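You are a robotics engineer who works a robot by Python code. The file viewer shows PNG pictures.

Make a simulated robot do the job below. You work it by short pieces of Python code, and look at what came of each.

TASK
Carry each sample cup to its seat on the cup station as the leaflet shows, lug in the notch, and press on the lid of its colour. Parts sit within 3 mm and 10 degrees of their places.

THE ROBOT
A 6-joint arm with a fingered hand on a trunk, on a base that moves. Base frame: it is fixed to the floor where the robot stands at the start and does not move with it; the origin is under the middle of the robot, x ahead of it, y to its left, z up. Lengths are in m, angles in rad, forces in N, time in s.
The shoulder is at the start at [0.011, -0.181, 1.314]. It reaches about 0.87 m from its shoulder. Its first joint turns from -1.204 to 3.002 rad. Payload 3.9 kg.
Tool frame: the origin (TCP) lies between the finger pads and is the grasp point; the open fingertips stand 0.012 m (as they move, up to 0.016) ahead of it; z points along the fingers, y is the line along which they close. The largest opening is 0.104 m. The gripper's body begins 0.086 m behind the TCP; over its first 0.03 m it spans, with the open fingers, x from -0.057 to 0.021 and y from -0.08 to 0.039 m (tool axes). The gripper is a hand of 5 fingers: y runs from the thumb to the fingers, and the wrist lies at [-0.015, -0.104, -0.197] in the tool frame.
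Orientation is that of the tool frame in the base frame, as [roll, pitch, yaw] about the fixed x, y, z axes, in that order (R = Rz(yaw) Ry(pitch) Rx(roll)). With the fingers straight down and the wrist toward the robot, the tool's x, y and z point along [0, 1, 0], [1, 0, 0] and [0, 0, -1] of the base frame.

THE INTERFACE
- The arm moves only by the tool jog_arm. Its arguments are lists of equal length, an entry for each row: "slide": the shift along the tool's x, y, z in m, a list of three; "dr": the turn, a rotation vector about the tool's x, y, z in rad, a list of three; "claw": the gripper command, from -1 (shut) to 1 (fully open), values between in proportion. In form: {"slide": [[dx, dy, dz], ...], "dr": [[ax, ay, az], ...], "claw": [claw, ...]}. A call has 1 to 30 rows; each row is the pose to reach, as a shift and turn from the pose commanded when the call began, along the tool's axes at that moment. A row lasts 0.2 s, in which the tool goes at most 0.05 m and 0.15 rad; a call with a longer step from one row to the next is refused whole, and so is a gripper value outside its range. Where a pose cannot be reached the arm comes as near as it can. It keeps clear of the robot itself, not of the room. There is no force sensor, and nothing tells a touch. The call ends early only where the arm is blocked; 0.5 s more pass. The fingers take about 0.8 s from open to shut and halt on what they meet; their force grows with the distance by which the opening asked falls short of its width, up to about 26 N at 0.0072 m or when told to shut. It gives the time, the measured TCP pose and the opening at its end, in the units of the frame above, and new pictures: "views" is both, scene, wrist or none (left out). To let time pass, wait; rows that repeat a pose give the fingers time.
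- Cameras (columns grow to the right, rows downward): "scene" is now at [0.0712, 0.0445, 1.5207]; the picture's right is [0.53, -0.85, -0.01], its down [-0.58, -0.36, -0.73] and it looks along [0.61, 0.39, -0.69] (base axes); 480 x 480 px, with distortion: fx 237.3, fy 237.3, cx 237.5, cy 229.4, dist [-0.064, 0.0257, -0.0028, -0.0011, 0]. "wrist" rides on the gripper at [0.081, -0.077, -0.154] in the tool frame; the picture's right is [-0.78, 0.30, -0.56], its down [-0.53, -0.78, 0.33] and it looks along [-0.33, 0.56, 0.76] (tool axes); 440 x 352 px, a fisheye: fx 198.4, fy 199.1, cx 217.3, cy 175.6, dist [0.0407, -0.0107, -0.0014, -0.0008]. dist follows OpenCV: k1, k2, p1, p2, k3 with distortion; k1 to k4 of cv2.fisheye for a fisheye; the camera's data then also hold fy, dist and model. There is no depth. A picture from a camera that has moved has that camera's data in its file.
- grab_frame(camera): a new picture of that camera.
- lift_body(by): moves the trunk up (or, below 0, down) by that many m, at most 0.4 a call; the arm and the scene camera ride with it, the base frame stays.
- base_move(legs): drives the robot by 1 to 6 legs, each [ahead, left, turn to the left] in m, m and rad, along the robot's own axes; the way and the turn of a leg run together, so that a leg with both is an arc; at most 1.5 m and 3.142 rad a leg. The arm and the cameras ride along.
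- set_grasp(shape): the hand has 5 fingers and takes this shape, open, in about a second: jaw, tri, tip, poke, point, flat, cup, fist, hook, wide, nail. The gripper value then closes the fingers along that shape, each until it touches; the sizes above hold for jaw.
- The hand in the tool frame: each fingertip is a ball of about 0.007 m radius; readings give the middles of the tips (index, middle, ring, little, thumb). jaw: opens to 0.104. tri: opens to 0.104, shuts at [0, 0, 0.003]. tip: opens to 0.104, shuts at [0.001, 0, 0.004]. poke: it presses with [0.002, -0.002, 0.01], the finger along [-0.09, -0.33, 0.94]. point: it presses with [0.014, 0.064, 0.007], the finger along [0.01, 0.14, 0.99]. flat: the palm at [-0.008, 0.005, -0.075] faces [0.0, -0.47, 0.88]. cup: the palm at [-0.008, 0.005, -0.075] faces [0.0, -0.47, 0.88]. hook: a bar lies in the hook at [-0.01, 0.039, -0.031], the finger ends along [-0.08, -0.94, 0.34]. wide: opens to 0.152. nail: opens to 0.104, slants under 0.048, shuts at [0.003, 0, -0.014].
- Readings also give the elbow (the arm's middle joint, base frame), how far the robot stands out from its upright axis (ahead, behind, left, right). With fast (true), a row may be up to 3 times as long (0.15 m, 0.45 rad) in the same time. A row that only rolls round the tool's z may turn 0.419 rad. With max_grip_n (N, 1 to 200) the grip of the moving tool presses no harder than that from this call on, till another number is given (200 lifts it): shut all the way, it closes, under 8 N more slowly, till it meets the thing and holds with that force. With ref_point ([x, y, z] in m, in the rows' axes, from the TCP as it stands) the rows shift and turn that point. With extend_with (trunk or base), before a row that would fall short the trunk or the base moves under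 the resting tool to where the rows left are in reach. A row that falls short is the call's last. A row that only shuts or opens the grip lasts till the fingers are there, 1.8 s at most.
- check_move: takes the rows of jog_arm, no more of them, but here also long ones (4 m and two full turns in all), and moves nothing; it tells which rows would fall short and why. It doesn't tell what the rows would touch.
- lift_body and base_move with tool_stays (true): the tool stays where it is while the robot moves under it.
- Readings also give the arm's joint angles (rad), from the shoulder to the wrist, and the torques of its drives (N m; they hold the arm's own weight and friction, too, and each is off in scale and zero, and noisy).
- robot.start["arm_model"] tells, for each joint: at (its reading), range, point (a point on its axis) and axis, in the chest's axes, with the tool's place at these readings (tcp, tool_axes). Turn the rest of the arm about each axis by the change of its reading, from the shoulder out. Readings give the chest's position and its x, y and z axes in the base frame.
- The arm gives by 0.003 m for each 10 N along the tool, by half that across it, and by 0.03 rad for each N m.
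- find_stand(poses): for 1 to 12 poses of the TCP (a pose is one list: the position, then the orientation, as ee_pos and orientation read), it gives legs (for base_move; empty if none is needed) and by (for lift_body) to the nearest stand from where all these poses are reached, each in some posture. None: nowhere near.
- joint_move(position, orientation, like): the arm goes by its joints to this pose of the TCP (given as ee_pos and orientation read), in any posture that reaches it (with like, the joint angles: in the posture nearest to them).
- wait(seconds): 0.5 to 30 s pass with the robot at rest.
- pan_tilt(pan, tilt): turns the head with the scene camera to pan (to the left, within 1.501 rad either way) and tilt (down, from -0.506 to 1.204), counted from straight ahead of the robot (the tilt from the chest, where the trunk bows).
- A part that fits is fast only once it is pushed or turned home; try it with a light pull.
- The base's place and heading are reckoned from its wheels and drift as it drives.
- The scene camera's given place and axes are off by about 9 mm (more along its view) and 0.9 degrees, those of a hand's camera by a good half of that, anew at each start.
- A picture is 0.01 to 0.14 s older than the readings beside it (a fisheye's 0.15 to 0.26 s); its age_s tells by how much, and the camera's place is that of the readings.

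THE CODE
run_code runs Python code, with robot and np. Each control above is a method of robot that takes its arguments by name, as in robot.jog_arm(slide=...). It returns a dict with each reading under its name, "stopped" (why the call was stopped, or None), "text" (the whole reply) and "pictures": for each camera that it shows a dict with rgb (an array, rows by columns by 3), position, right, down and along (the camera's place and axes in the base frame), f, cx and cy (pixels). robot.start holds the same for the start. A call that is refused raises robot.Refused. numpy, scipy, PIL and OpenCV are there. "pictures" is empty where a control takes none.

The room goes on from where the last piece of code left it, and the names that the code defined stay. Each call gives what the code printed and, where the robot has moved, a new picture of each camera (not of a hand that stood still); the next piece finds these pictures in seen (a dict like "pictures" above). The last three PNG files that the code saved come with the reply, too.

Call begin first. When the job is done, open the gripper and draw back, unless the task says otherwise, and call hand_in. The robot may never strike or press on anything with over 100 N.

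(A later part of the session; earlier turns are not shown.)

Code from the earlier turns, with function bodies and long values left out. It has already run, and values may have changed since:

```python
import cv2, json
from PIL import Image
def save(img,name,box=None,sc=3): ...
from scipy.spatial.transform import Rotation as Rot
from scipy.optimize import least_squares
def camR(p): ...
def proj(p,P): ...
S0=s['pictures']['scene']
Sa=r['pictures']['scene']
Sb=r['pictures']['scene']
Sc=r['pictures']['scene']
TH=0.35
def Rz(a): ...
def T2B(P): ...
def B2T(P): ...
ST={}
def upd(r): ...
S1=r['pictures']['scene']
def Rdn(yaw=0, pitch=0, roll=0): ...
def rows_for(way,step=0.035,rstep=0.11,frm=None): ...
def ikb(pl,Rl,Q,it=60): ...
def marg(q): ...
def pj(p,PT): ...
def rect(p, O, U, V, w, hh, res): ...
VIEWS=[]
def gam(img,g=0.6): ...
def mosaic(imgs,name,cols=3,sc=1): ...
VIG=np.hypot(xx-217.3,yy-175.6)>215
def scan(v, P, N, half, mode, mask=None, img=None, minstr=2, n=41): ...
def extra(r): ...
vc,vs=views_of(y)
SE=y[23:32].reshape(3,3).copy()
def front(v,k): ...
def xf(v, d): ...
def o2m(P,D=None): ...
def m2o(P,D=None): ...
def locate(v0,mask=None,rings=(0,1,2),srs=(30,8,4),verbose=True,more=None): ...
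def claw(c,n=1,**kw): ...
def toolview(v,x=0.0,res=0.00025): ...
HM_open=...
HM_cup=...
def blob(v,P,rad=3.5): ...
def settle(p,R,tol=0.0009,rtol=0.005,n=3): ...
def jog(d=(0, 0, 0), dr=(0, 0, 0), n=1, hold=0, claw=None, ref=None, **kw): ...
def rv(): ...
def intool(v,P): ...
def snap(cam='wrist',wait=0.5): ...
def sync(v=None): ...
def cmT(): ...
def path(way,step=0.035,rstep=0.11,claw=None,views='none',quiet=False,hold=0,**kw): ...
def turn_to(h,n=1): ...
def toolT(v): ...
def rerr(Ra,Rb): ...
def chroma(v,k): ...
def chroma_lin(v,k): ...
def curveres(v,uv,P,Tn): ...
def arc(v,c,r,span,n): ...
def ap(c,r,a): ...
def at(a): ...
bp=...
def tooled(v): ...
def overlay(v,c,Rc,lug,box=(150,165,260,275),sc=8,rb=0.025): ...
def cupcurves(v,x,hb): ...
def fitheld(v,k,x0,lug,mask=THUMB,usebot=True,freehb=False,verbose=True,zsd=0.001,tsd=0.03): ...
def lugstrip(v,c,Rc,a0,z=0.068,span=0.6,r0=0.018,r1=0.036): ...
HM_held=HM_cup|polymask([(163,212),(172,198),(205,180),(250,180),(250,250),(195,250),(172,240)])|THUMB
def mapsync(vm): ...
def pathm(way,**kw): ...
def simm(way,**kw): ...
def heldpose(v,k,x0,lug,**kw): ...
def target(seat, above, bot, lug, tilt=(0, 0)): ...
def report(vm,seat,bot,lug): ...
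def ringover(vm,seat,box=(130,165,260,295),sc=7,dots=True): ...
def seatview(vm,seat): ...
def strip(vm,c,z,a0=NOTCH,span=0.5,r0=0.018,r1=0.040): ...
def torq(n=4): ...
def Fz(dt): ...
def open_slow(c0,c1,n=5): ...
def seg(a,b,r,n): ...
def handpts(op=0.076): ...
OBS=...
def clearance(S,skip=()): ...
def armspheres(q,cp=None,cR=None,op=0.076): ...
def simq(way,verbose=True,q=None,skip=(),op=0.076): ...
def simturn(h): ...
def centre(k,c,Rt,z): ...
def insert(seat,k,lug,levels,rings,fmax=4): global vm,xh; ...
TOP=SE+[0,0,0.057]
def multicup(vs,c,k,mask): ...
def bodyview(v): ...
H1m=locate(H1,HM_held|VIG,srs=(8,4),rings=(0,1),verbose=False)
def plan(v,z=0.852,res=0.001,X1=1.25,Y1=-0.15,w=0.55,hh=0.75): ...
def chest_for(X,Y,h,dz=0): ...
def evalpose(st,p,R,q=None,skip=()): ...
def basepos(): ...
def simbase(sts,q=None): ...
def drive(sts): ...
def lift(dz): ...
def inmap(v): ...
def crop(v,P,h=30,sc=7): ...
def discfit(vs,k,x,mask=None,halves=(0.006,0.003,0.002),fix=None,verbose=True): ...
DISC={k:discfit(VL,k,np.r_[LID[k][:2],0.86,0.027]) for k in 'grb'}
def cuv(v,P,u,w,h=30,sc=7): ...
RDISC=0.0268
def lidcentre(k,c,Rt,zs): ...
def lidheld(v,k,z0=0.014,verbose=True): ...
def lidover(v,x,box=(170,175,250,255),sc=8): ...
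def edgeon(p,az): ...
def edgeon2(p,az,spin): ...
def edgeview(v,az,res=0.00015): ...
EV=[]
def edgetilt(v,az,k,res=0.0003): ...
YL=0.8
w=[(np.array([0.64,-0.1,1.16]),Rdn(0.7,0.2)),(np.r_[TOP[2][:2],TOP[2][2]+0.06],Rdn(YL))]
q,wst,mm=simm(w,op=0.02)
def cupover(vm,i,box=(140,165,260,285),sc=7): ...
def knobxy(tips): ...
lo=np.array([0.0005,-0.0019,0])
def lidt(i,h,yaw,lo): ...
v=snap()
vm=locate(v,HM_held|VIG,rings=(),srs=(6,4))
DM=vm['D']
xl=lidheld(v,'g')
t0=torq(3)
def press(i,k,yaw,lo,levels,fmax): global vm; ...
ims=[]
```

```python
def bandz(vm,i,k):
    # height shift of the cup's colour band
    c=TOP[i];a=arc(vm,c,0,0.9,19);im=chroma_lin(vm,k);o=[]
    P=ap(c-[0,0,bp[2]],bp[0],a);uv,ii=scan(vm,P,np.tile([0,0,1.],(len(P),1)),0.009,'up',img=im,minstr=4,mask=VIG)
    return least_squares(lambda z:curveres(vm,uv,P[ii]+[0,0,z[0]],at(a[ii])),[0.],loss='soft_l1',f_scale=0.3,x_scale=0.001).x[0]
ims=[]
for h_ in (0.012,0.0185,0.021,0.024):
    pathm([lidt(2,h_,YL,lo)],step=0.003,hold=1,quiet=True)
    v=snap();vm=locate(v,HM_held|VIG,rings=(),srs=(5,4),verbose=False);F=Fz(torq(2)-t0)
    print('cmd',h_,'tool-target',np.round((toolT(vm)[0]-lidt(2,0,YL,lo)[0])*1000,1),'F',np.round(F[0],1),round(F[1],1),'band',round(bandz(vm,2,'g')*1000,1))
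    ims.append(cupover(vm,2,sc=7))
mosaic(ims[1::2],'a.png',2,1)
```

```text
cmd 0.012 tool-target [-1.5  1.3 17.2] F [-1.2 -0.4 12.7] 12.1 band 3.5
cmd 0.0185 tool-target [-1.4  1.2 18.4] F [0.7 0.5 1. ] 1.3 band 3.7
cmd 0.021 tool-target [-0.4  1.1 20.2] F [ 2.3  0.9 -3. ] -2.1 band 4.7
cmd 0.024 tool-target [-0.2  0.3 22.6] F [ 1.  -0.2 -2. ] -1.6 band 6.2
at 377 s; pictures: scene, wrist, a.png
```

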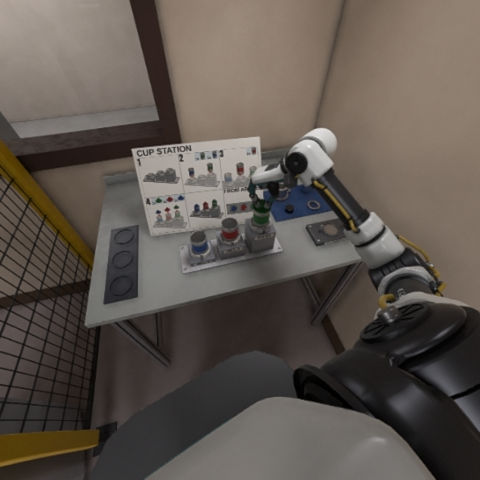

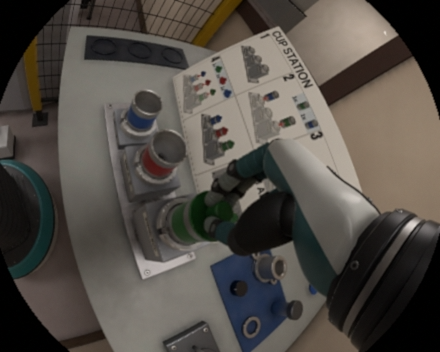

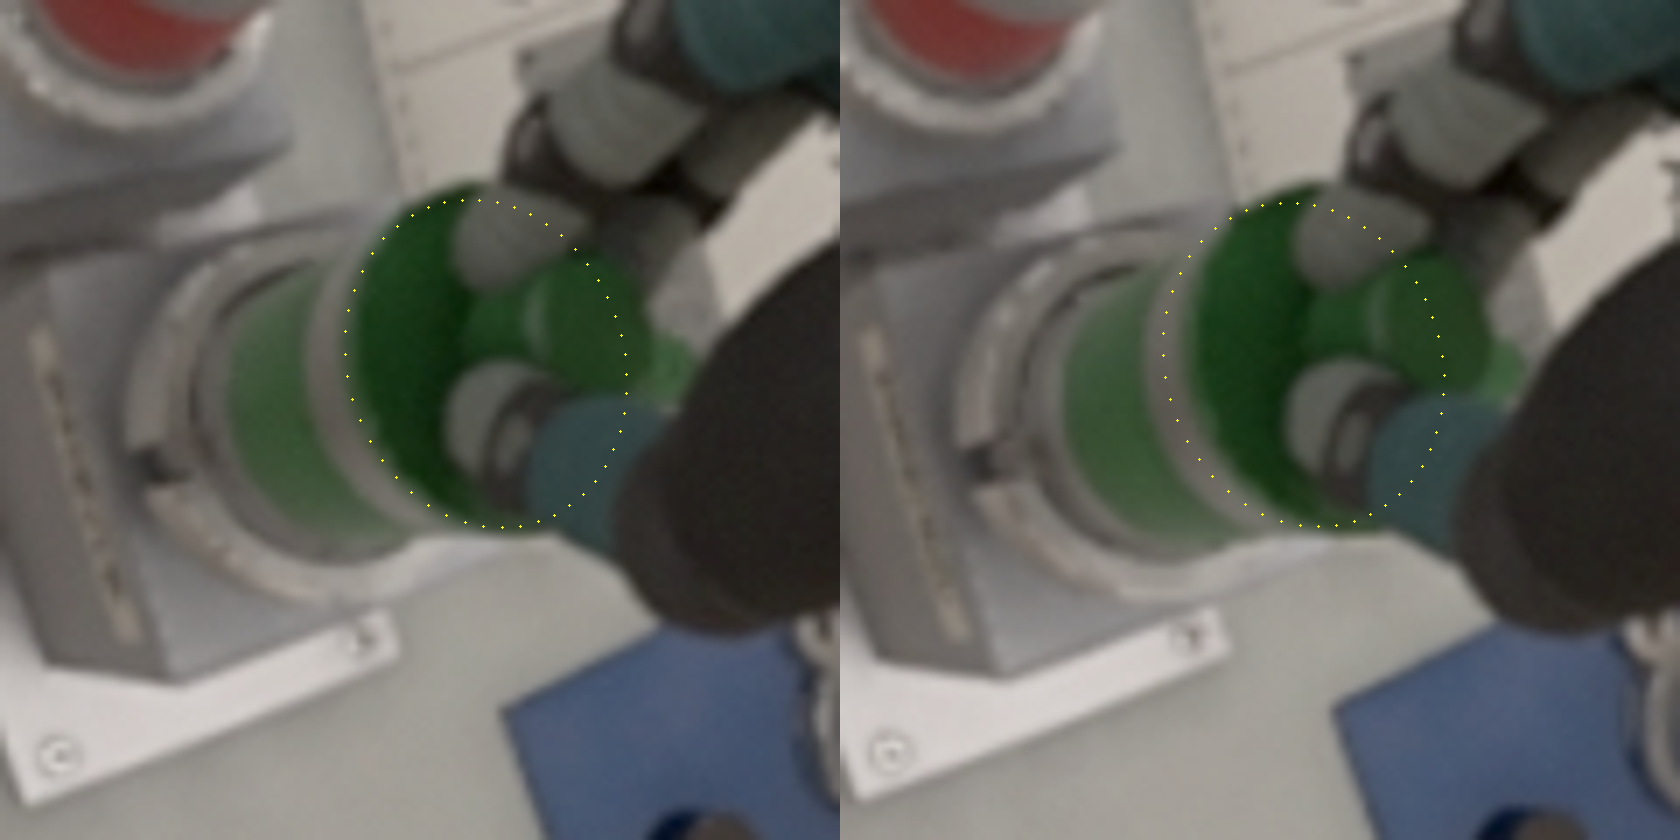

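```python
pathm([lidt(2,0.018,YL,lo),lidt(2,0.012,YL,lo)],step=0.002,hold=2,quiet=True);print(Fz(torq(2)-t0))
pathm([lidt(2,0.0183,YL,lo)],step=0.003,hold=1,quiet=True)
open_slow(-0.8,-0.2)
p,R=cmT();path([(p+[0,0,0.045],R)],step=0.01,hold=1)
v=snap();vm=locate(v,HM_held|VIG,rings=(),srs=(5,4));print('band',bandz(vm,2,'g'))
x=discfit([vm],'g',np.r_[TOP[2][:2],TOP[2][2]+0.003,RDISC],mask=HM_cup|VIG,fix=True,halves=(0.003,0.002));print(x[:3]-TOP[2])
OBS['green']=('cyl',SE[2][:2],0.028,1.046)
save(gam(v['rgb'],0.7),'a.png',(130,170,260,290),7)
```

```text
(array([-0.7163,  0.3328,  8.655 ]), np.float64(8.25828867001438))
w 0.0406 []
T [ 0.6528 -0.1895  1.085 ] w 0.041 q [ 0.37  0.88  0.    1.99  1.18 -1.54 -0.15] err mm [-0.7  0.8 -0.6] mrad [ 5. -3. -2.] 
locate: leaf 35 ring 0 med 0.07 d [-3.  -2.8  0.6  0.8 -0.5 -5.4] sd [1.1 0.7 0.6 1.5 1.8 3.1] toolmap [ 0.6505 -0.1924  1.0854]
band 0.004098753726257508
g disc [ 0.6532 -0.195   1.0253  0.0268] 41 0.09
[ 0.001 -0.001  0.003]
at 385 s; pictures: scene, wrist, a.png
```

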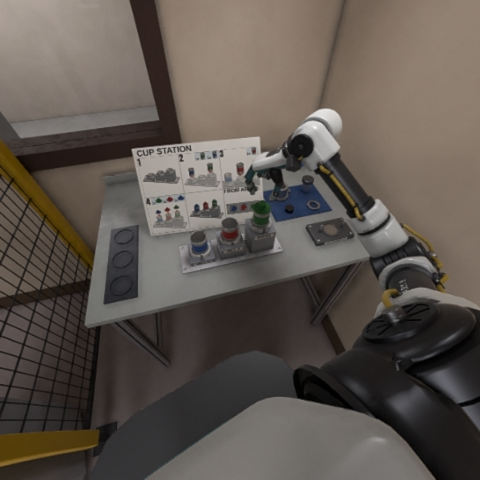

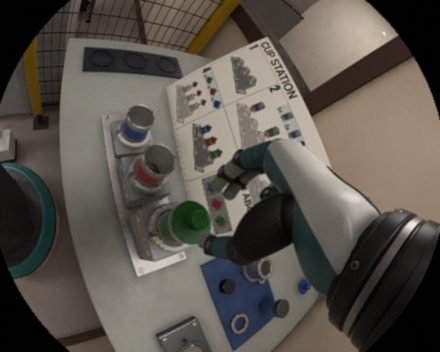

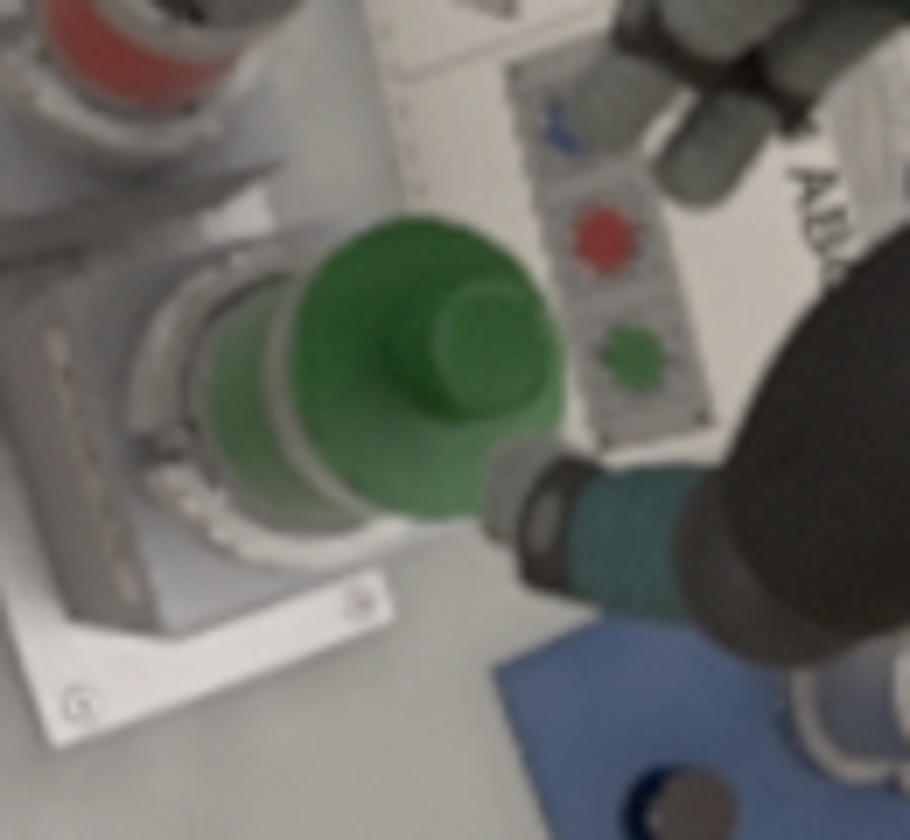

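```python
OBS['gusset']=('cyl',[0.915,-0.185],0.02,1.09)
cr=DISC['r'][:3];res=[]
for X in (0.245,0.265):
  for Y in (-0.1,-0.2,-0.3):
    for h_ in (0.6,0.8,1.0):
      for dz in (0,-0.08,-0.16):
        for yw in (1.0,1.25,1.5,1.75):
            o=evalpose((X,Y,h_,dz),np.r_[cr[:2],0.876],Rdn(yw))
            if o is None: continue
            o2=evalpose((X,Y,h_,dz),np.r_[cr[:2]+[0,-0.12],0.97],Rdn(yw),q=o[0])
            if o2 is None: continue
            res.append((min(o[3],o2[3]),X,Y,h_,dz,yw,round(o[1],2),o[2],round(o[3],3),round(o2[1],2),o2[2],round(o2[3],3),np.round(o[0],2)))
res.sort(key=lambda r:-r[0])
for r_ in res[:25]: print(r_[1:])
```

```text
(0.265, -0.3, 1.0, -0.16, 1.5, np.float64(0.48), 'leaf', np.float64(0.046), np.float64(0.35), 'wallB', np.float64(0.078), array([ 0.81,  0.92,  0.  ,  0.87,  1.17, -1.52, -0.99]))
(0.265, -0.2, 1.0, -0.16, 1.5, np.float64(0.53), 'leaf', np.float64(0.038), np.float64(0.28), 'wallB', np.float64(0.078), array([ 0.56,  1.16,  0.  ,  0.91,  1.49, -1.48, -1.07]))
(0.265, -0.3, 1.0, -0.08, 1.25, np.float64(0.78), 'leaf', np.float64(0.033), np.float64(0.93), 'wallR', np.float64(0.044), array([ 0.55,  0.9 ,  0.  ,  0.98,  1.17, -1.23, -0.75]))
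(0.245, -0.2, 1.0, -0.16, 1.25, np.float64(0.7), 'leaf', np.float64(0.033), np.float64(0.55), 'wallB', np.float64(0.082), array([ 0.47,  1.18,  0.  ,  0.98,  1.46, -1.31, -0.82]))
(0.245, -0.3, 1.0, -0.16, 1.25, np.float64(0.62), 'leaf', np.float64(0.033), np.float64(0.53), 'wallB', np.float64(0.082), array([ 0.76,  0.93,  0.  ,  0.93,  1.09, -1.39, -0.74]))
(0.265, -0.3, 1.0, -0.16, 1.25, np.float64(0.66), 'leaf', np.float64(0.033), np.float64(0.79), 'wallR', np.float64(0.042), array([ 0.58,  0.99,  0.  ,  1.13,  1.2 , -1.35, -0.61]))
(0.265, -0.3, 0.8, -0.16, 1.25, np.float64(0.55), 'leaf', np.float64(0.031), np.float64(0.33), 'wallB', np.float64(0.082), array([ 0.98,  0.61,  0.  ,  0.84,  0.83, -1.46, -0.81]))
(0.245, -0.3, 1.0, -0.08, 1.25, np.float64(0.69), 'leaf', np.float64(0.029), np.float64(0.7), 'wallB', np.float64(0.082), array([ 0.76,  0.85,  0.  ,  0.72,  1.08, -1.25, -0.91]))
(0.265, -0.3, 1.0, -0.08, 1.5, np.float64(0.57), 'leaf', np.float64(0.029), np.float64(0.52), 'wallB', np.float64(0.078), array([ 0.85,  0.84,  0.  ,  0.61,  1.11, -1.38, -1.19]))
(0.265, -0.2, 0.8, -0.16, 1.25, np.float64(0.52), 'leaf', np.float64(0.026), np.float64(0.32), 'wallB', np.float64(0.082), array([ 0.82,  0.83,  0.  ,  0.96,  1.07, -1.49, -0.85]))
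(0.265, -0.3, 1.0, 0, 1.25, np.float64(0.56), 'leaf', np.float64(0.024), np.float64(0.91), 'wallR', np.float64(0.067), array([ 0.7 ,  0.78,  0.  ,  0.6 ,  1.12, -1.1 , -1.03]))
(0.245, -0.2, 1.0, -0.08, 1.25, np.float64(0.75), 'leaf', np.float64(0.021), np.float64(0.67), 'wallB', np.float64(0.082), array([ 0.52,  1.05,  0.  ,  0.79,  1.38, -1.24, -0.99]))
(0.265, -0.3, 0.8, -0.08, 1.25, np.float64(0.55), 'leaf', np.float64(0.021), np.float64(0.49), 'wallB', np.float64(0.082), array([ 0.99,  0.57,  0.  ,  0.59,  0.83, -1.27, -0.98]))
(0.265, -0.2, 1.0, -0.08, 1.5, np.float64(0.6), 'leaf', np.float64(0.017), np.float64(0.43), 'wallB', np.float64(0.078), array([ 0.63,  1.03,  0.  ,  0.68,  1.38, -1.41, -1.27]))
(0.265, -0.2, 1.0, 0, 1.25, np.float64(0.64), 'leaf', np.float64(0.015), np.float64(0.78), 'wallB', np.float64(0.082), array([ 0.47,  0.96,  0.  ,  0.67,  1.4 , -1.12, -1.12]))
(0.265, -0.2, 0.8, -0.08, 1.25, np.float64(0.67), 'leaf', np.float64(0.014), np.float64(0.48), 'wallB', np.float64(0.082), array([ 0.8 ,  0.77,  0.  ,  0.76,  1.05, -1.34, -1.01]))
(0.245, -0.3, 0.8, -0.16, 1.25, np.float64(0.31), 'leaf', np.float64(0.012), np.float64(0.35), 'wallB', np.float64(0.082), array([ 1.28,  0.58,  0.  ,  0.34,  0.71, -1.32, -1.04]))
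(0.245, -0.3, 0.8, -0.16, 1.0, np.float64(0.66), 'gusset', np.float64(0.011), np.float64(0.44), 'leaf', np.float64(0.074), array([ 0.97,  0.59,  0.  ,  0.86,  0.7 , -1.35, -0.58]))
(0.265, -0.2, 0.8, -0.08, 1.0, np.float64(0.79), 'gusset', np.float64(0.011), np.float64(0.72), 'leaf', np.float64(0.074), array([ 0.6 ,  0.79,  0.  ,  1.03,  1.01, -1.22, -0.61]))
(0.245, -0.3, 1.0, -0.08, 1.0, np.float64(0.88), 'gusset', np.float64(0.011), np.float64(1.09), 'wallR', np.float64(0.041), array([ 0.54,  0.88,  0.  ,  1.  ,  1.01, -1.13, -0.48]))
(0.265, -0.3, 0.8, -0.16, 1.0, np.float64(0.61), 'gusset', np.float64(0.011), np.float64(0.45), 'leaf', np.float64(0.074), array([ 0.84,  0.62,  0.  ,  1.06,  0.74, -1.39, -0.48]))
(0.245, -0.3, 0.8, -0.08, 1.0, np.float64(0.6), 'gusset', np.float64(0.011), np.float64(0.61), 'leaf', np.float64(0.074), array([ 0.96,  0.55,  0.  ,  0.63,  0.72, -1.15, -0.71]))
(0.245, -0.2, 1.0, 0, 1.0, np.float64(0.72), 'gusset', np.float64(0.011), np.float64(0.83), 'leaf', np.float64(0.074), array([ 0.41,  0.95,  0.  ,  0.76,  1.3 , -0.97, -0.8 ]))
(0.265, -0.1, 0.8, -0.16, 1.0, np.float64(0.73), 'gusset', np.float64(0.011), np.float64(0.5), 'leaf', np.float64(0.074), array([ 0.47,  1.11,  0.  ,  1.13,  1.33, -1.28, -0.61]))
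(0.265, -0.3, 0.8, -0.08, 1.0, np.float64(0.79), 'gusset', np.float64(0.011), np.float64(0.63), 'leaf', np.float64(0.074), array([ 0.79,  0.57,  0.  ,  0.91,  0.74, -1.22, -0.58]))
at 385 s; pictures: none, as the robot has not moved
```

```python
def simall(keys,q=None,op=0.04,n=10,verbose=True):
    # keys: list of (stand(X,Y,h,dz), p, R); straight interpolation of both
    q=(ST['q'] if q is None else q).copy()[None];ok=True
    for (s0,p0,R0),(s1,p1,R1) in zip(keys[:-1],keys[1:]):
        cl={};worst=0;mm=9;dq=0;rv_=Rot.from_matrix(R0.T@R1).as_rotvec()
        for t in np.linspace(0,1,n+1):
            s_=np.array(s0)+(np.array(s1)-np.array(s0))*t;cp,cR=chest_for(*s_);p=np.array(p0)+(np.array(p1)-np.array(p0))*t;R=R0@Rot.from_rotvec(rv_*t).as_matrix()
            qp=q;q,e,P=ikb(cR.T@(T2B(m2o(p))-cp),cR.T@Rz(TH-DM[2])@R,q,15);worst=max(worst,e[0]);mm=min(mm,marg(q[0]))
            if t>0: dq=max(dq,np.abs(q-qp).max())
            for k,d in clearance(armspheres(q[0],cp,cR,op)).items(): cl[k]=min(cl.get(k,9),d)
        if verbose: print(s1,np.round(p1,3),'q',np.round(q[0],2),'worst %.4f marg %.2f dq %.2f'%(worst,mm,dq),'elbow',np.round(o2m(B2T(cp+cR@P[0,2])),2),{k:round(float(d),3) for k,d in cl.items() if d<0.06})
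    return q[0]
qT=np.array([0.58,0.24,0,2.24,0.22,-1.75,0.15])
SA=(0.245,-0.29,0.5,0);SB=(0.26,-0.28,0.75,-0.15);SC=(0.26,-0.28,1.0,-0.15)
pA=np.array([1.0,-0.40,1.10]);RA=Rdn(1.0,0.1)
keys=[(SA,np.array([0.83,-0.28,1.2]),Rdn(0.5,0.4)),(SA,np.array([0.97,-0.33,1.19]),Rdn(0.8,0.2)),(SA,pA,RA),((0.245,-0.29,0.5,-0.15),pA,RA),(SC,pA,RA),(SC,np.array([1.03,-0.35,0.98]),Rdn(1.4)),(SC,np.r_[cr[:2],0.93],Rdn(1.4)),(SC,np.r_[cr[:2],0.876],Rdn(1.4))]
simall(keys,qT)
keys=[(SA,pA,RA),((0.26,-0.28,1.0,0),pA,RA),(SC,pA,RA)]
simall(keys,np.array([1.0,0.45,0,1.04,0.73,-1.42,-0.58]))
```

```text
(0.245, -0.29, 0.5, 0) [ 0.97 -0.33  1.19] q [ 0.93  0.53  0.    1.46  0.75 -1.59 -0.26] worst 0.0000 marg 0.28 dq 0.11 elbow [ 0.64 -0.47  1.17] {}
(0.245, -0.29, 0.5, 0) [ 1.  -0.4  1.1] q [ 1.    0.6   0.    1.01  0.9  -1.53 -0.73] worst 0.0000 marg 0.41 dq 0.07 elbow [ 0.64 -0.49  1.19] {}
(0.245, -0.29, 0.5, -0.15) [ 1.  -0.4  1.1] q [ 1.38  0.56  0.    0.86  0.74 -1.75 -0.7 ] worst 0.0000 marg 0.26 dq 0.05 elbow [ 0.67 -0.46  1.14] {}
(0.26, -0.28, 1.0, -0.15) [ 1.  -0.4  1.1] q [ 1.06  1.26  0.    1.41  1.28 -1.93 -0.13] worst 0.1164 marg 0.08 dq 0.58 elbow [ 0.7  -0.54  1.2 ] {'wallR': -0.015}
(0.26, -0.28, 1.0, -0.15) [ 1.03 -0.35  0.98] q [-0.58  1.94  0.    0.79  2.86 -1.17 -1.33] worst 0.1154 marg 0.00 dq 0.53 elbow [ 0.72 -0.46  1.25] {}
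(0.26, -0.28, 1.0, -0.15) [ 1.033 -0.223  0.93 ] q [-1.08  2.26  0.    0.58  2.86 -1.12 -1.38] worst 0.1770 marg 0.00 dq 0.06 elbow [ 0.74 -0.34  1.24] {'wallB': 0.054}
(0.26, -0.28, 1.0, -0.15) [ 1.033 -0.223  0.876] q [-1.15  2.27  0.    0.55  2.86 -1.1  -1.39] worst 0.2391 marg 0.00 dq 0.02 elbow [ 0.74 -0.33  1.23] {'wallB': 0.048}
(0.26, -0.28, 1.0, 0) [ 1.  -0.4  1.1] q [-0.2   1.72  0.    1.15  2.31 -0.72 -0.82] worst 0.1196 marg 0.48 dq 0.38 elbow [ 0.72 -0.47  1.39] {'wallR': -0.028, 'wallB': 0.052}
(0.26, -0.28, 1.0, -0.15) [ 1.  -0.4  1.1] q [ 1.06  1.26  0.    1.41  1.28 -1.93 -0.13] worst 0.1385 marg 0.08 dq 0.47 elbow [ 0.7  -0.54  1.2 ] {'wallR': 0.055, 'wallB': 0.053}
at 385 s; pictures: none, as the robot has not moved
```

```python
for hC,yw,pA,RA in [(0.85,1.35,np.array([1.02,-0.32,1.02]),Rdn(1.15)),(0.9,1.4,np.array([1.02,-0.31,1.02]),Rdn(1.2))]:
    print('---',hC,yw)
    SA=(0.26,-0.29,0.5,0);SA2=(0.26,-0.29,0.5,-0.15);SC=(0.26,-0.29,hC,-0.15)
    p1=np.array([1.0,-0.37,1.05]);R1=Rdn(0.95,0.05)
    keys=[(SA,np.array([0.845,-0.28,1.2]),Rdn(0.5,0.4)),(SA,np.array([0.97,-0.35,1.18]),Rdn(0.75,0.2)),(SA,p1,R1),(SA2,p1,R1),((0.26,-0.29,0.65,-0.15),p1,R1),((0.26,-0.29,0.65,-0.15),pA,RA),(SC,pA,RA),(SC,np.array([1.033,-0.29,0.96]),Rdn(yw)),(SC,np.r_[cr[:2],0.92],Rdn(yw)),(SC,np.r_[cr[:2],0.876],Rdn(yw))]
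    simall(keys,qT)
```

```text
--- 0.85 1.35
(0.26, -0.29, 0.5, 0) [ 0.97 -0.35  1.18] q [ 0.82  0.6   0.    1.58  0.79 -1.57 -0.16] worst 0.0000 marg 0.28 dq 0.09 elbow [ 0.64 -0.5   1.15] {}
(0.26, -0.29, 0.5, 0) [ 1.   -0.37  1.05] q [ 0.87  0.53  0.    1.12  0.81 -1.48 -0.62] worst 0.0000 marg 0.43 dq 0.07 elbow [ 0.64 -0.48  1.15] {}
(0.26, -0.29, 0.5, -0.15) [ 1.   -0.37  1.05] q [ 1.17  0.53  0.    1.1   0.74 -1.74 -0.55] worst 0.0000 marg 0.27 dq 0.04 elbow [ 0.68 -0.46  1.08] {}
(0.26, -0.29, 0.65, -0.15) [ 1.   -0.37  1.05] q [ 0.99  0.8   0.    1.29  0.96 -1.72 -0.41] worst 0.0000 marg 0.26 dq 0.03 elbow [ 0.69 -0.49  1.06] {}
(0.26, -0.29, 0.65, -0.15) [ 1.02 -0.32  1.02] q [ 1.2   0.61  0.    0.92  0.78 -1.73 -0.74] worst 0.0000 marg 0.26 dq 0.05 elbow [ 0.7  -0.42  1.1 ] {}
(0.26, -0.29, 0.85, -0.15) [ 1.02 -0.32  1.02] q [ 0.88  1.01  0.    1.19  1.14 -1.67 -0.55] worst 0.0000 marg 0.27 dq 0.05 elbow [ 0.71 -0.47  1.08] {}
(0.26, -0.29, 0.85, -0.15) [ 1.033 -0.29   0.96 ] q [ 1.01  0.85  0.    0.89  1.02 -1.66 -0.91] worst 0.0000 marg 0.34 dq 0.04 elbow [ 0.72 -0.42  1.08] {}
(0.26, -0.29, 0.85, -0.15) [ 1.033 -0.223  0.92 ] q [ 1.05  0.71  0.    0.79  0.89 -1.56 -0.92] worst 0.0000 marg 0.34 dq 0.02 elbow [ 0.72 -0.37  1.07] {'gusset': 0.051, 'leaf': 0.022, 'table': 0.056}
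(0.26, -0.29, 0.85, -0.15) [ 1.033 -0.223  0.876] q [ 1.01  0.69  0.    0.72  0.9  -1.47 -0.98] worst 0.0000 marg 0.45 dq 0.01 elbow [ 0.71 -0.37  1.05] {'gusset': 0.051, 'leaf': 0.022, 'table': 0.012}
--- 0.9 1.4
(0.26, -0.29, 0.5, 0) [ 0.97 -0.35  1.18] q [ 0.82  0.6   0.    1.58  0.79 -1.57 -0.16] worst 0.0000 marg 0.28 dq 0.09 elbow [ 0.64 -0.5   1.15] {}
(0.26, -0.29, 0.5, 0) [ 1.   -0.37  1.05] q [ 0.87  0.53  0.    1.12  0.81 -1.48 -0.62] worst 0.0000 marg 0.43 dq 0.07 elbow [ 0.64 -0.48  1.15] {}
(0.26, -0.29, 0.5, -0.15) [ 1.   -0.37  1.05] q [ 1.17  0.53  0.    1.1   0.74 -1.74 -0.55] worst 0.0000 marg 0.27 dq 0.04 elbow [ 0.68 -0.46  1.08] {}
(0.26, -0.29, 0.65, -0.15) [ 1.   -0.37  1.05] q [ 0.99  0.8   0.    1.29  0.96 -1.72 -0.41] worst 0.0000 marg 0.26 dq 0.03 elbow [ 0.69 -0.49  1.06] {}
(0.26, -0.29, 0.65, -0.15) [ 1.02 -0.31  1.02] q [ 1.24  0.59  0.    0.86  0.76 -1.73 -0.8 ] worst 0.0000 marg 0.26 dq 0.06 elbow [ 0.7  -0.41  1.1 ] {}
(0.26, -0.29, 0.9, -0.15) [ 1.02 -0.31  1.02] q [ 0.81  1.09  0.    1.21  1.24 -1.64 -0.56] worst 0.0000 marg 0.26 dq 0.07 elbow [ 0.72 -0.48  1.08] {}
(0.26, -0.29, 0.9, -0.15) [ 1.033 -0.29   0.96 ] q [ 0.96  0.94  0.    0.9   1.11 -1.67 -0.93] worst 0.0000 marg 0.34 dq 0.04 elbow [ 0.73 -0.42  1.08] {}
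(0.26, -0.29, 0.9, -0.15) [ 1.033 -0.223  0.92 ] q [ 1.    0.78  0.    0.82  0.97 -1.58 -0.94] worst 0.0000 marg 0.34 dq 0.02 elbow [ 0.72 -0.37  1.06] {'gusset': 0.056, 'leaf': 0.027, 'table': 0.056}
(0.26, -0.29, 0.9, -0.15) [ 1.033 -0.223  0.876] q [ 0.96  0.76  0.    0.75  0.98 -1.49 -1.01] worst 0.0000 marg 0.43 dq 0.01 elbow [ 0.72 -0.37  1.05] {'gusset': 0.056, 'leaf': 0.027, 'table': 0.012}
at 385 s; pictures: none, as the robot has not moved
```

```python
im=rect(vs[2],[0.56,0.0,0.851],[0,-1,0],[-1,0,0],0.6,0.1,0.0005)
im2=rect(H1m,[0.56,0.0,0.851],[0,-1,0],[-1,0,0],0.6,0.1,0.0005)
mosaic([gam(im),gam(im2)],'a.png',1,1)
BV=[]
for pan in (0.9,0.0,-0.9):
    r=upd(robot.pan_tilt(pan=pan,tilt=1.15));BV.append(r['pictures']['scene'])
mosaic([gam(b['rgb'],0.6) for b in BV],'b.png',3,1.25)
```

```text
at 390 s; pictures: scene, wrist, a.png, b.png
```

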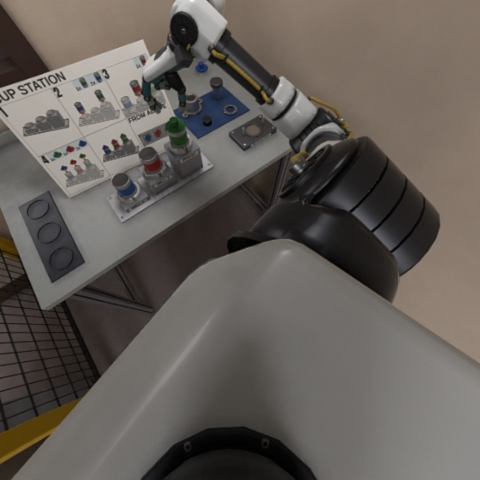

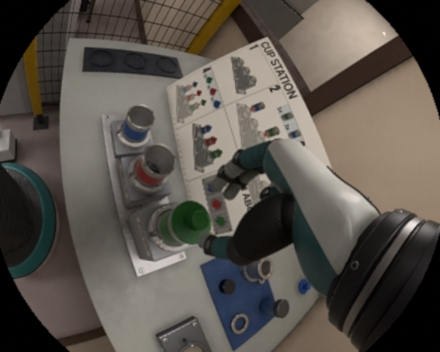

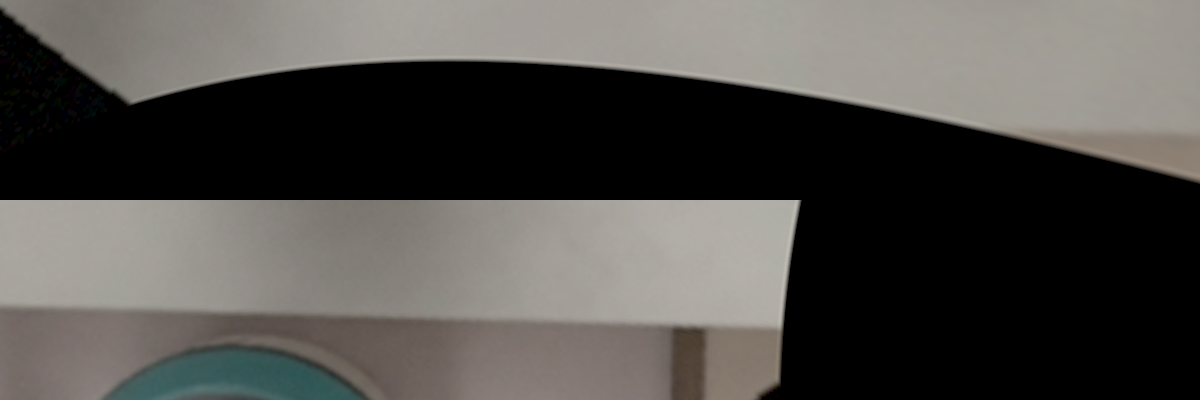

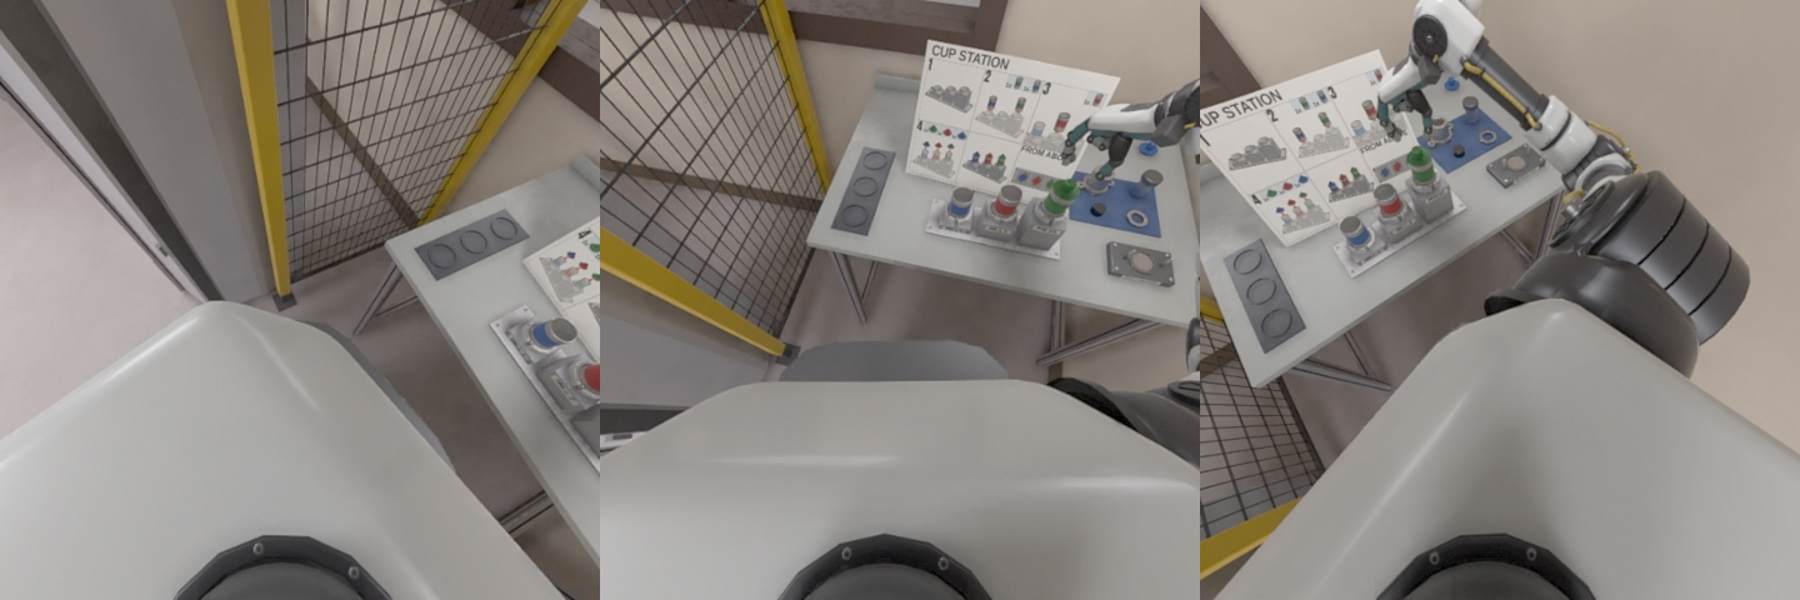

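```python
def inbase(p,b):
    o=dict(p);R=Rz(-b[2]);o['position']=R@(np.array(p['position'])-[b[0],b[1],0]);o['right'],o['down'],o['along']=(R@camR(p)).T;return o
b0=[-0.0024,0.0003,0.002];b1=[0.0675,0.1124,0.347];bn=ST['r']['robot x, y, heading']
vsb=[inbase(Sb,b0),inbase(S0,b0),inbase(Sc,b0),inbase(S1,b1),inbase(Sa,b0),inbase(BV[1],bn)]
def bview(v,z):
    a,b=np.meshgrid(np.arange(0.3,-0.3,-0.002),np.arange(0.35,-0.1,-0.002));uv=proj(v,np.c_[b.ravel(),a.ravel(),np.full(a.size,z)]).reshape(a.shape+(2,)).astype(np.float32)
    im=gam(cv2.remap(v['rgb'],uv[...,0],uv[...,1],cv2.INTER_LINEAR),0.5).copy()
    for r_ in (0.15,0.2,0.25): cv2.circle(im,(150,175),int(r_/0.002),(255,255,0),1)
    return im
mosaic([bview(v,z) for z in (0.7,0.85,1.0) for v in vsb],'a.png',6,1)
```

```text
at 390 s; pictures: a.png
```

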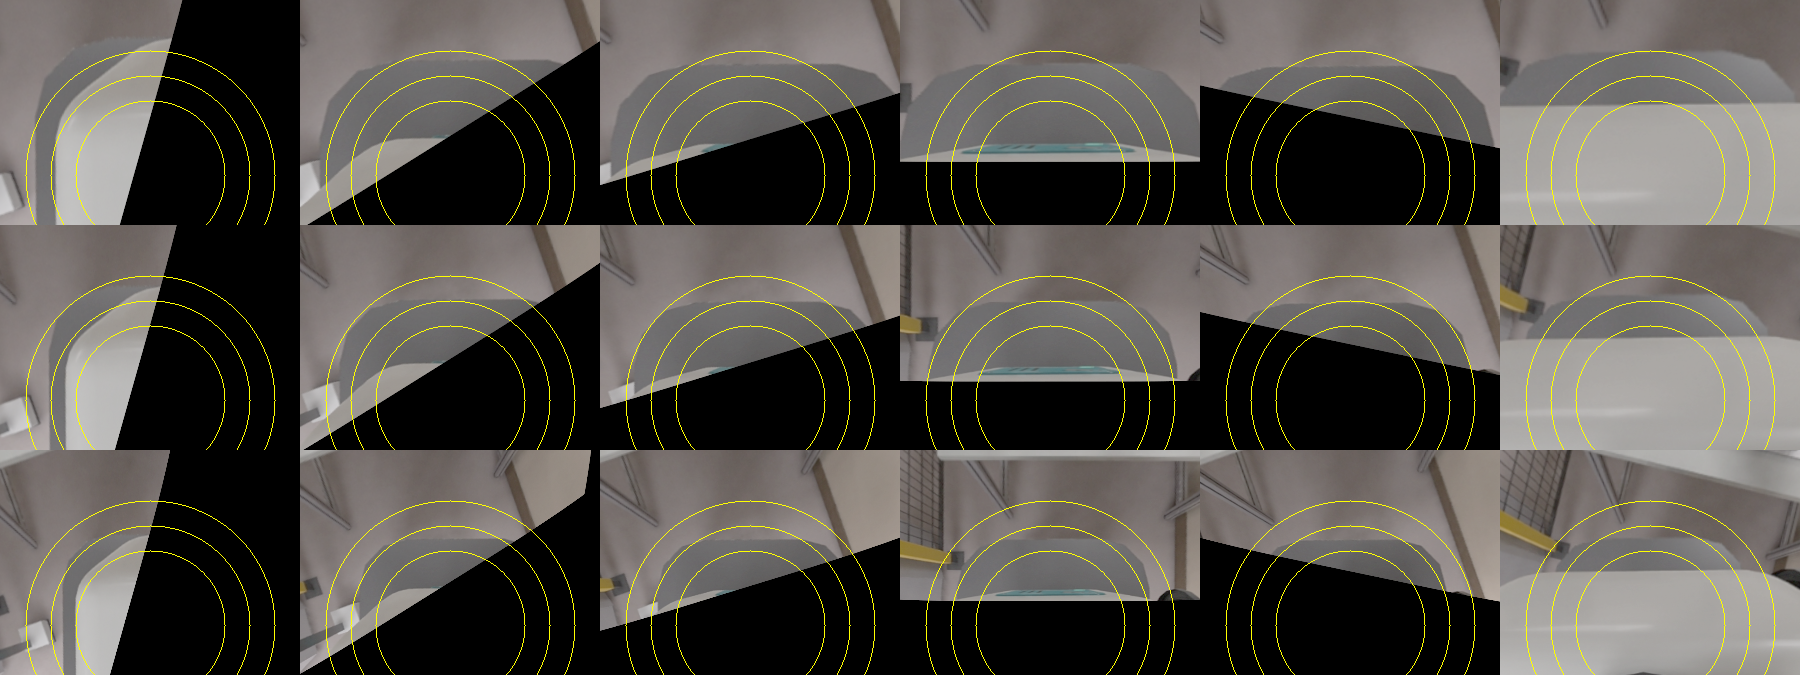

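```python
upd(robot.pan_tilt(pan=-0.6,tilt=0.85))
def gopath(w,minc=0.02,skip=(),op=0.04,**kw):
    w=[(np.array(a,float),b) for a,b in w]
    ps,Rs=rows_for([(m2o(p),Rz(-DM[2])@R) for p,R in w],0.025,0.1);q=ST['q'].copy()[None];cl={};worst=0;dq=0
    for p,R in zip(ps,Rs):
        qp=q;q,e,P=ikb(ST['cR'].T@(p-ST['cp']),ST['cR'].T@R,q,10);worst=max(worst,e[0]);dq=max(dq,np.abs(q-qp).max())
        for k,d in clearance(armspheres(q[0],op=op),skip).items(): cl[k]=min(cl.get(k,9),d)
    cl.pop('table');print('  plan worst %.4f dq %.2f'%(worst,dq),{k:round(float(d),3) for k,d in cl.items() if d<0.06})
    assert worst<2e-3 and dq<0.35 and min(cl.values())>minc
    return pathm(w,**kw)
gopath([([0.65,-0.17,1.13],Rdn(0.7,0.1)),([0.68,-0.09,1.2],Rdn(0.25,0.4))])
assert simbase([(0.11,-0.29,0.22,0),(0.11,-0.29,0.5,0),(0.25,-0.29,0.5,0)])>0.04
drive([(0.11,-0.29,0.5)])
v=snap();vm=locate(v,HM_open|HM_cup|VIG,rings=(),srs=(40,10,4));DM=vm['D'];print(DM,basepos())
drive([(0.245,-0.29,basepos()[1])])
v=snap();vm=locate(v,HM_open|HM_cup|VIG,rings=(),srs=(30,10,4));DM=vm['D'];print(DM,basepos());mapsync(vm)
b,h_=basepos();X_,Y_=b[:2]
SA=(X_,Y_,h_,0);SA2=(X_,Y_,h_,-0.15);SB=(X_,Y_,0.72,-0.15);SC=(X_,Y_,1.0,-0.15)
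p1=np.array([0.99,-0.37,1.05]);R1=Rdn(0.95,0.05);pA=np.array([1.02,-0.30,1.02]);RA=Rdn(1.2);yw=1.4
keys=[(SA,*toolT(vm)),(SA,np.array([0.96,-0.35,1.18]),Rdn(0.75,0.2)),(SA,p1,R1),(SA2,p1,R1),(SB,p1,R1),(SB,pA,RA),(SC,pA,RA),(SC,np.array([1.033,-0.28,0.96]),Rdn(yw)),(SC,np.r_[cr[:2],0.92],Rdn(yw)),(SC,np.r_[cr[:2],0.876],Rdn(yw))]
simall(keys)
```

```text
plan worst 0.0000 dq 0.19 {'green': 0.04}
T [ 0.6812 -0.0839  1.198 ] w 0.041 q [ 0.59  0.18  0.    2.23  0.18 -1.75  0.1 ] err mm [-0.9  3.1 -2. ] mrad [-2. -2.  1.] 
base near {'leaf': 0.098, 'wallR': 0.099}
drive None [] (array([ 0.1055, -0.2863,  0.    ]), np.float64(0.4989373571000826)) tcp [ 0.6943 -0.259   1.1971]
locate: leaf 57 ring 0 med 0.07 d [-6.7 -3.3  0.8  1.5 -0.2 -8.5] sd [0.8 0.5 0.6 1.4 1.7 1.9] toolmap [ 0.6874 -0.2619  1.1989]
[-0.0044  0.0026 -0.0085] (array([ 0.1023, -0.2862,  0.    ]), np.float64(0.4985218964296537))
drive None [] (array([ 0.2464, -0.2897,  0.    ]), np.float64(0.5025218964296537)) tcp [ 0.8369 -0.2603  1.1983]
locate: leaf 59 ring 0 med 0.06 d [-5.4 -4.5  0.5  0.8  0.4 -9.1] sd [0.5 0.3 0.4 1.2 1.5 1.2] toolmap [ 0.8305 -0.2649  1.1985]
[-0.003   0.0031 -0.0091] (array([ 0.2476, -0.2893,  0.    ]), np.float64(0.5018734092227064))
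(np.float64(0.24756304115192912), np.float64(-0.2893086785956933), np.float64(0.5018734092227064), 0) [ 0.96 -0.35  1.18] q [ 0.83  0.6   0.    1.57  0.79 -1.57 -0.17] worst 0.0000 marg 0.27 dq 0.10 elbow [ 0.63 -0.5   1.15] {}
(np.float64(0.24756304115192912), np.float64(-0.2893086785956933), np.float64(0.5018734092227064), 0) [ 0.99 -0.37  1.05] q [ 0.88  0.53  0.    1.1   0.81 -1.47 -0.63] worst 0.0000 marg 0.44 dq 0.07 elbow [ 0.63 -0.48  1.16] {}
(np.float64(0.24756304115192912), np.float64(-0.2893086785956933), np.float64(0.5018734092227064), -0.15) [ 0.99 -0.37  1.05] q [ 1.18  0.53  0.    1.08  0.73 -1.74 -0.56] worst 0.0000 marg 0.27 dq 0.04 elbow [ 0.66 -0.46  1.08] {}
(np.float64(0.24756304115192912), np.float64(-0.2893086785956933), 0.72, -0.15) [ 0.99 -0.37  1.05] q [ 0.88  0.96  0.    1.34  1.09 -1.67 -0.36] worst 0.0000 marg 0.26 dq 0.05 elbow [ 0.68 -0.51  1.07] {}
(np.float64(0.24756304115192912), np.float64(-0.2893086785956933), 0.72, -0.15) [ 1.02 -0.3   1.02] q [ 1.24  0.66  0.    0.82  0.77 -1.71 -0.81] worst 0.0000 marg 0.27 dq 0.08 elbow [ 0.7  -0.4   1.11] {}
(np.float64(0.24756304115192912), np.float64(-0.2893086785956933), 1.0, -0.15) [ 1.02 -0.3   1.02] q [ 0.61  1.31  0.    1.19  1.45 -1.49 -0.55] worst 0.0000 marg 0.28 dq 0.13 elbow [ 0.71 -0.49  1.11] {}
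(np.float64(0.24756304115192912), np.float64(-0.2893086785956933), 1.0, -0.15) [ 1.033 -0.28   0.96 ] q [ 0.88  1.07  0.    0.88  1.21 -1.62 -0.93] worst 0.0000 marg 0.39 dq 0.05 elbow [ 0.72 -0.42  1.09] {}
(np.float64(0.24756304115192912), np.float64(-0.2893086785956933), 1.0, -0.15) [ 1.033 -0.223  0.92 ] q [ 0.92  0.93  0.    0.82  1.09 -1.55 -0.94] worst 0.0000 marg 0.39 dq 0.02 elbow [ 0.72 -0.37  1.07] {'gusset': 0.056, 'leaf': 0.027, 'table': 0.056}
(np.float64(0.24756304115192912), np.float64(-0.2893086785956933), 1.0, -0.15) [ 1.033 -0.223  0.876] q [ 0.88  0.91  0.    0.75  1.1  -1.46 -1.01] worst 0.0000 marg 0.46 dq 0.01 elbow [ 0.72 -0.37  1.06] {'gusset': 0.056, 'leaf': 0.027, 'table': 0.012}
at 401 s; pictures: scene, wrist
```

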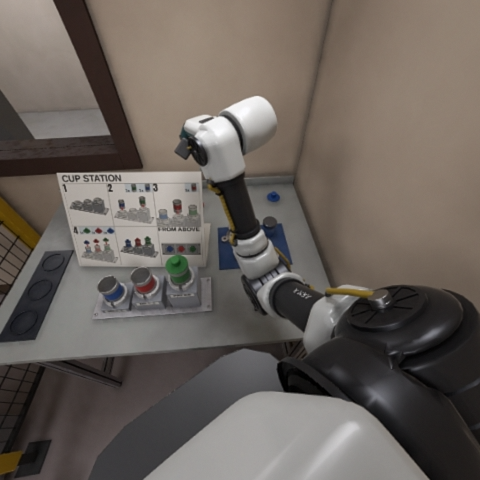

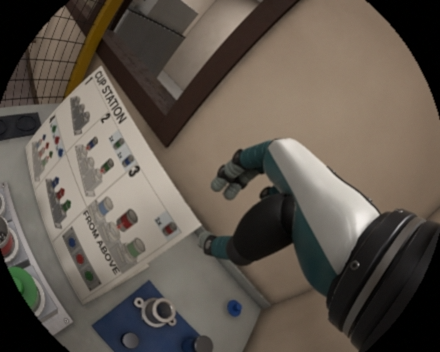

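```python
gopath([([0.96,-0.35,1.18],Rdn(0.75,0.2)),(p1,R1)])
def lift(dz,**kw):
    r=upd(robot.lift_body(by=float(dz),**kw));sync();print('lift',r['stopped'],extra(r),'chest',o2m(B2T(ST['cp'])),ST['cR'][:,2],'tcp',o2m(B2T(ST['p'])),r['trunk travel left (down, up)'],r['stands out'],np.round(ST['q'],2));return r
print(o2m(B2T(ST['cp'])))
lift(-0.05,tool_stays=True)
```

```text
plan worst 0.0000 dq 0.17 {}
T [ 0.9952 -0.364   1.0481] w 0.041 q [ 0.86  0.54  0.    1.16  0.81 -1.49 -0.6 ] err mm [-1.1 -0.  -1.9] mrad [-1.  2. -1.] 
[ 0.2283 -0.3071  1.3148]
lift None [] chest [ 0.2314 -0.3044  1.2649] [0.0182 0.0158 0.9997] tcp [ 0.9901 -0.3707  1.051 ] [-0.367, 0.09] [0.675, 0.312, 0.284, 0.537] [ 0.94  0.56  0.    1.22  0.81 -1.59 -0.54]
at 406 s; pictures: scene, wrist
```

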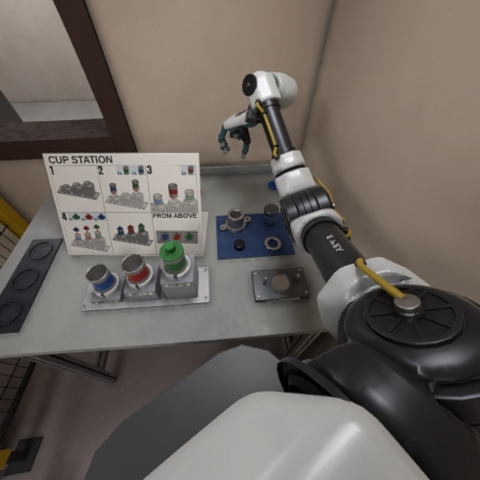

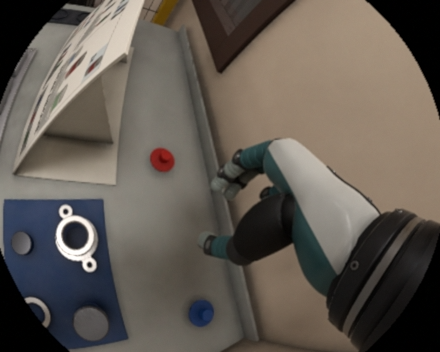

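```python
lift(-0.05,tool_stays=True)
v=snap('scene');vm_=xf(v,np.r_[o2m(B2T(v['tp']))-B2T(v['tp']),0,0,DM[2]])
mosaic([plan(vm_,z=z,X1=0.62,Y1=0.0,w=0.6,hh=0.3) for z in (0.851,0.92)],'a.png',2,1.4)
```

```text
lift None [] chest [ 0.2399 -0.3004  1.2136] [0.0379 0.0387 0.9985] tcp [ 0.9899 -0.3712  1.0515] [-0.317, 0.14] [0.675, 0.312, 0.284, 0.536] [ 1.04  0.58  0.    1.27  0.82 -1.7  -0.49]
at 408 s; pictures: scene, wrist, a.png
```

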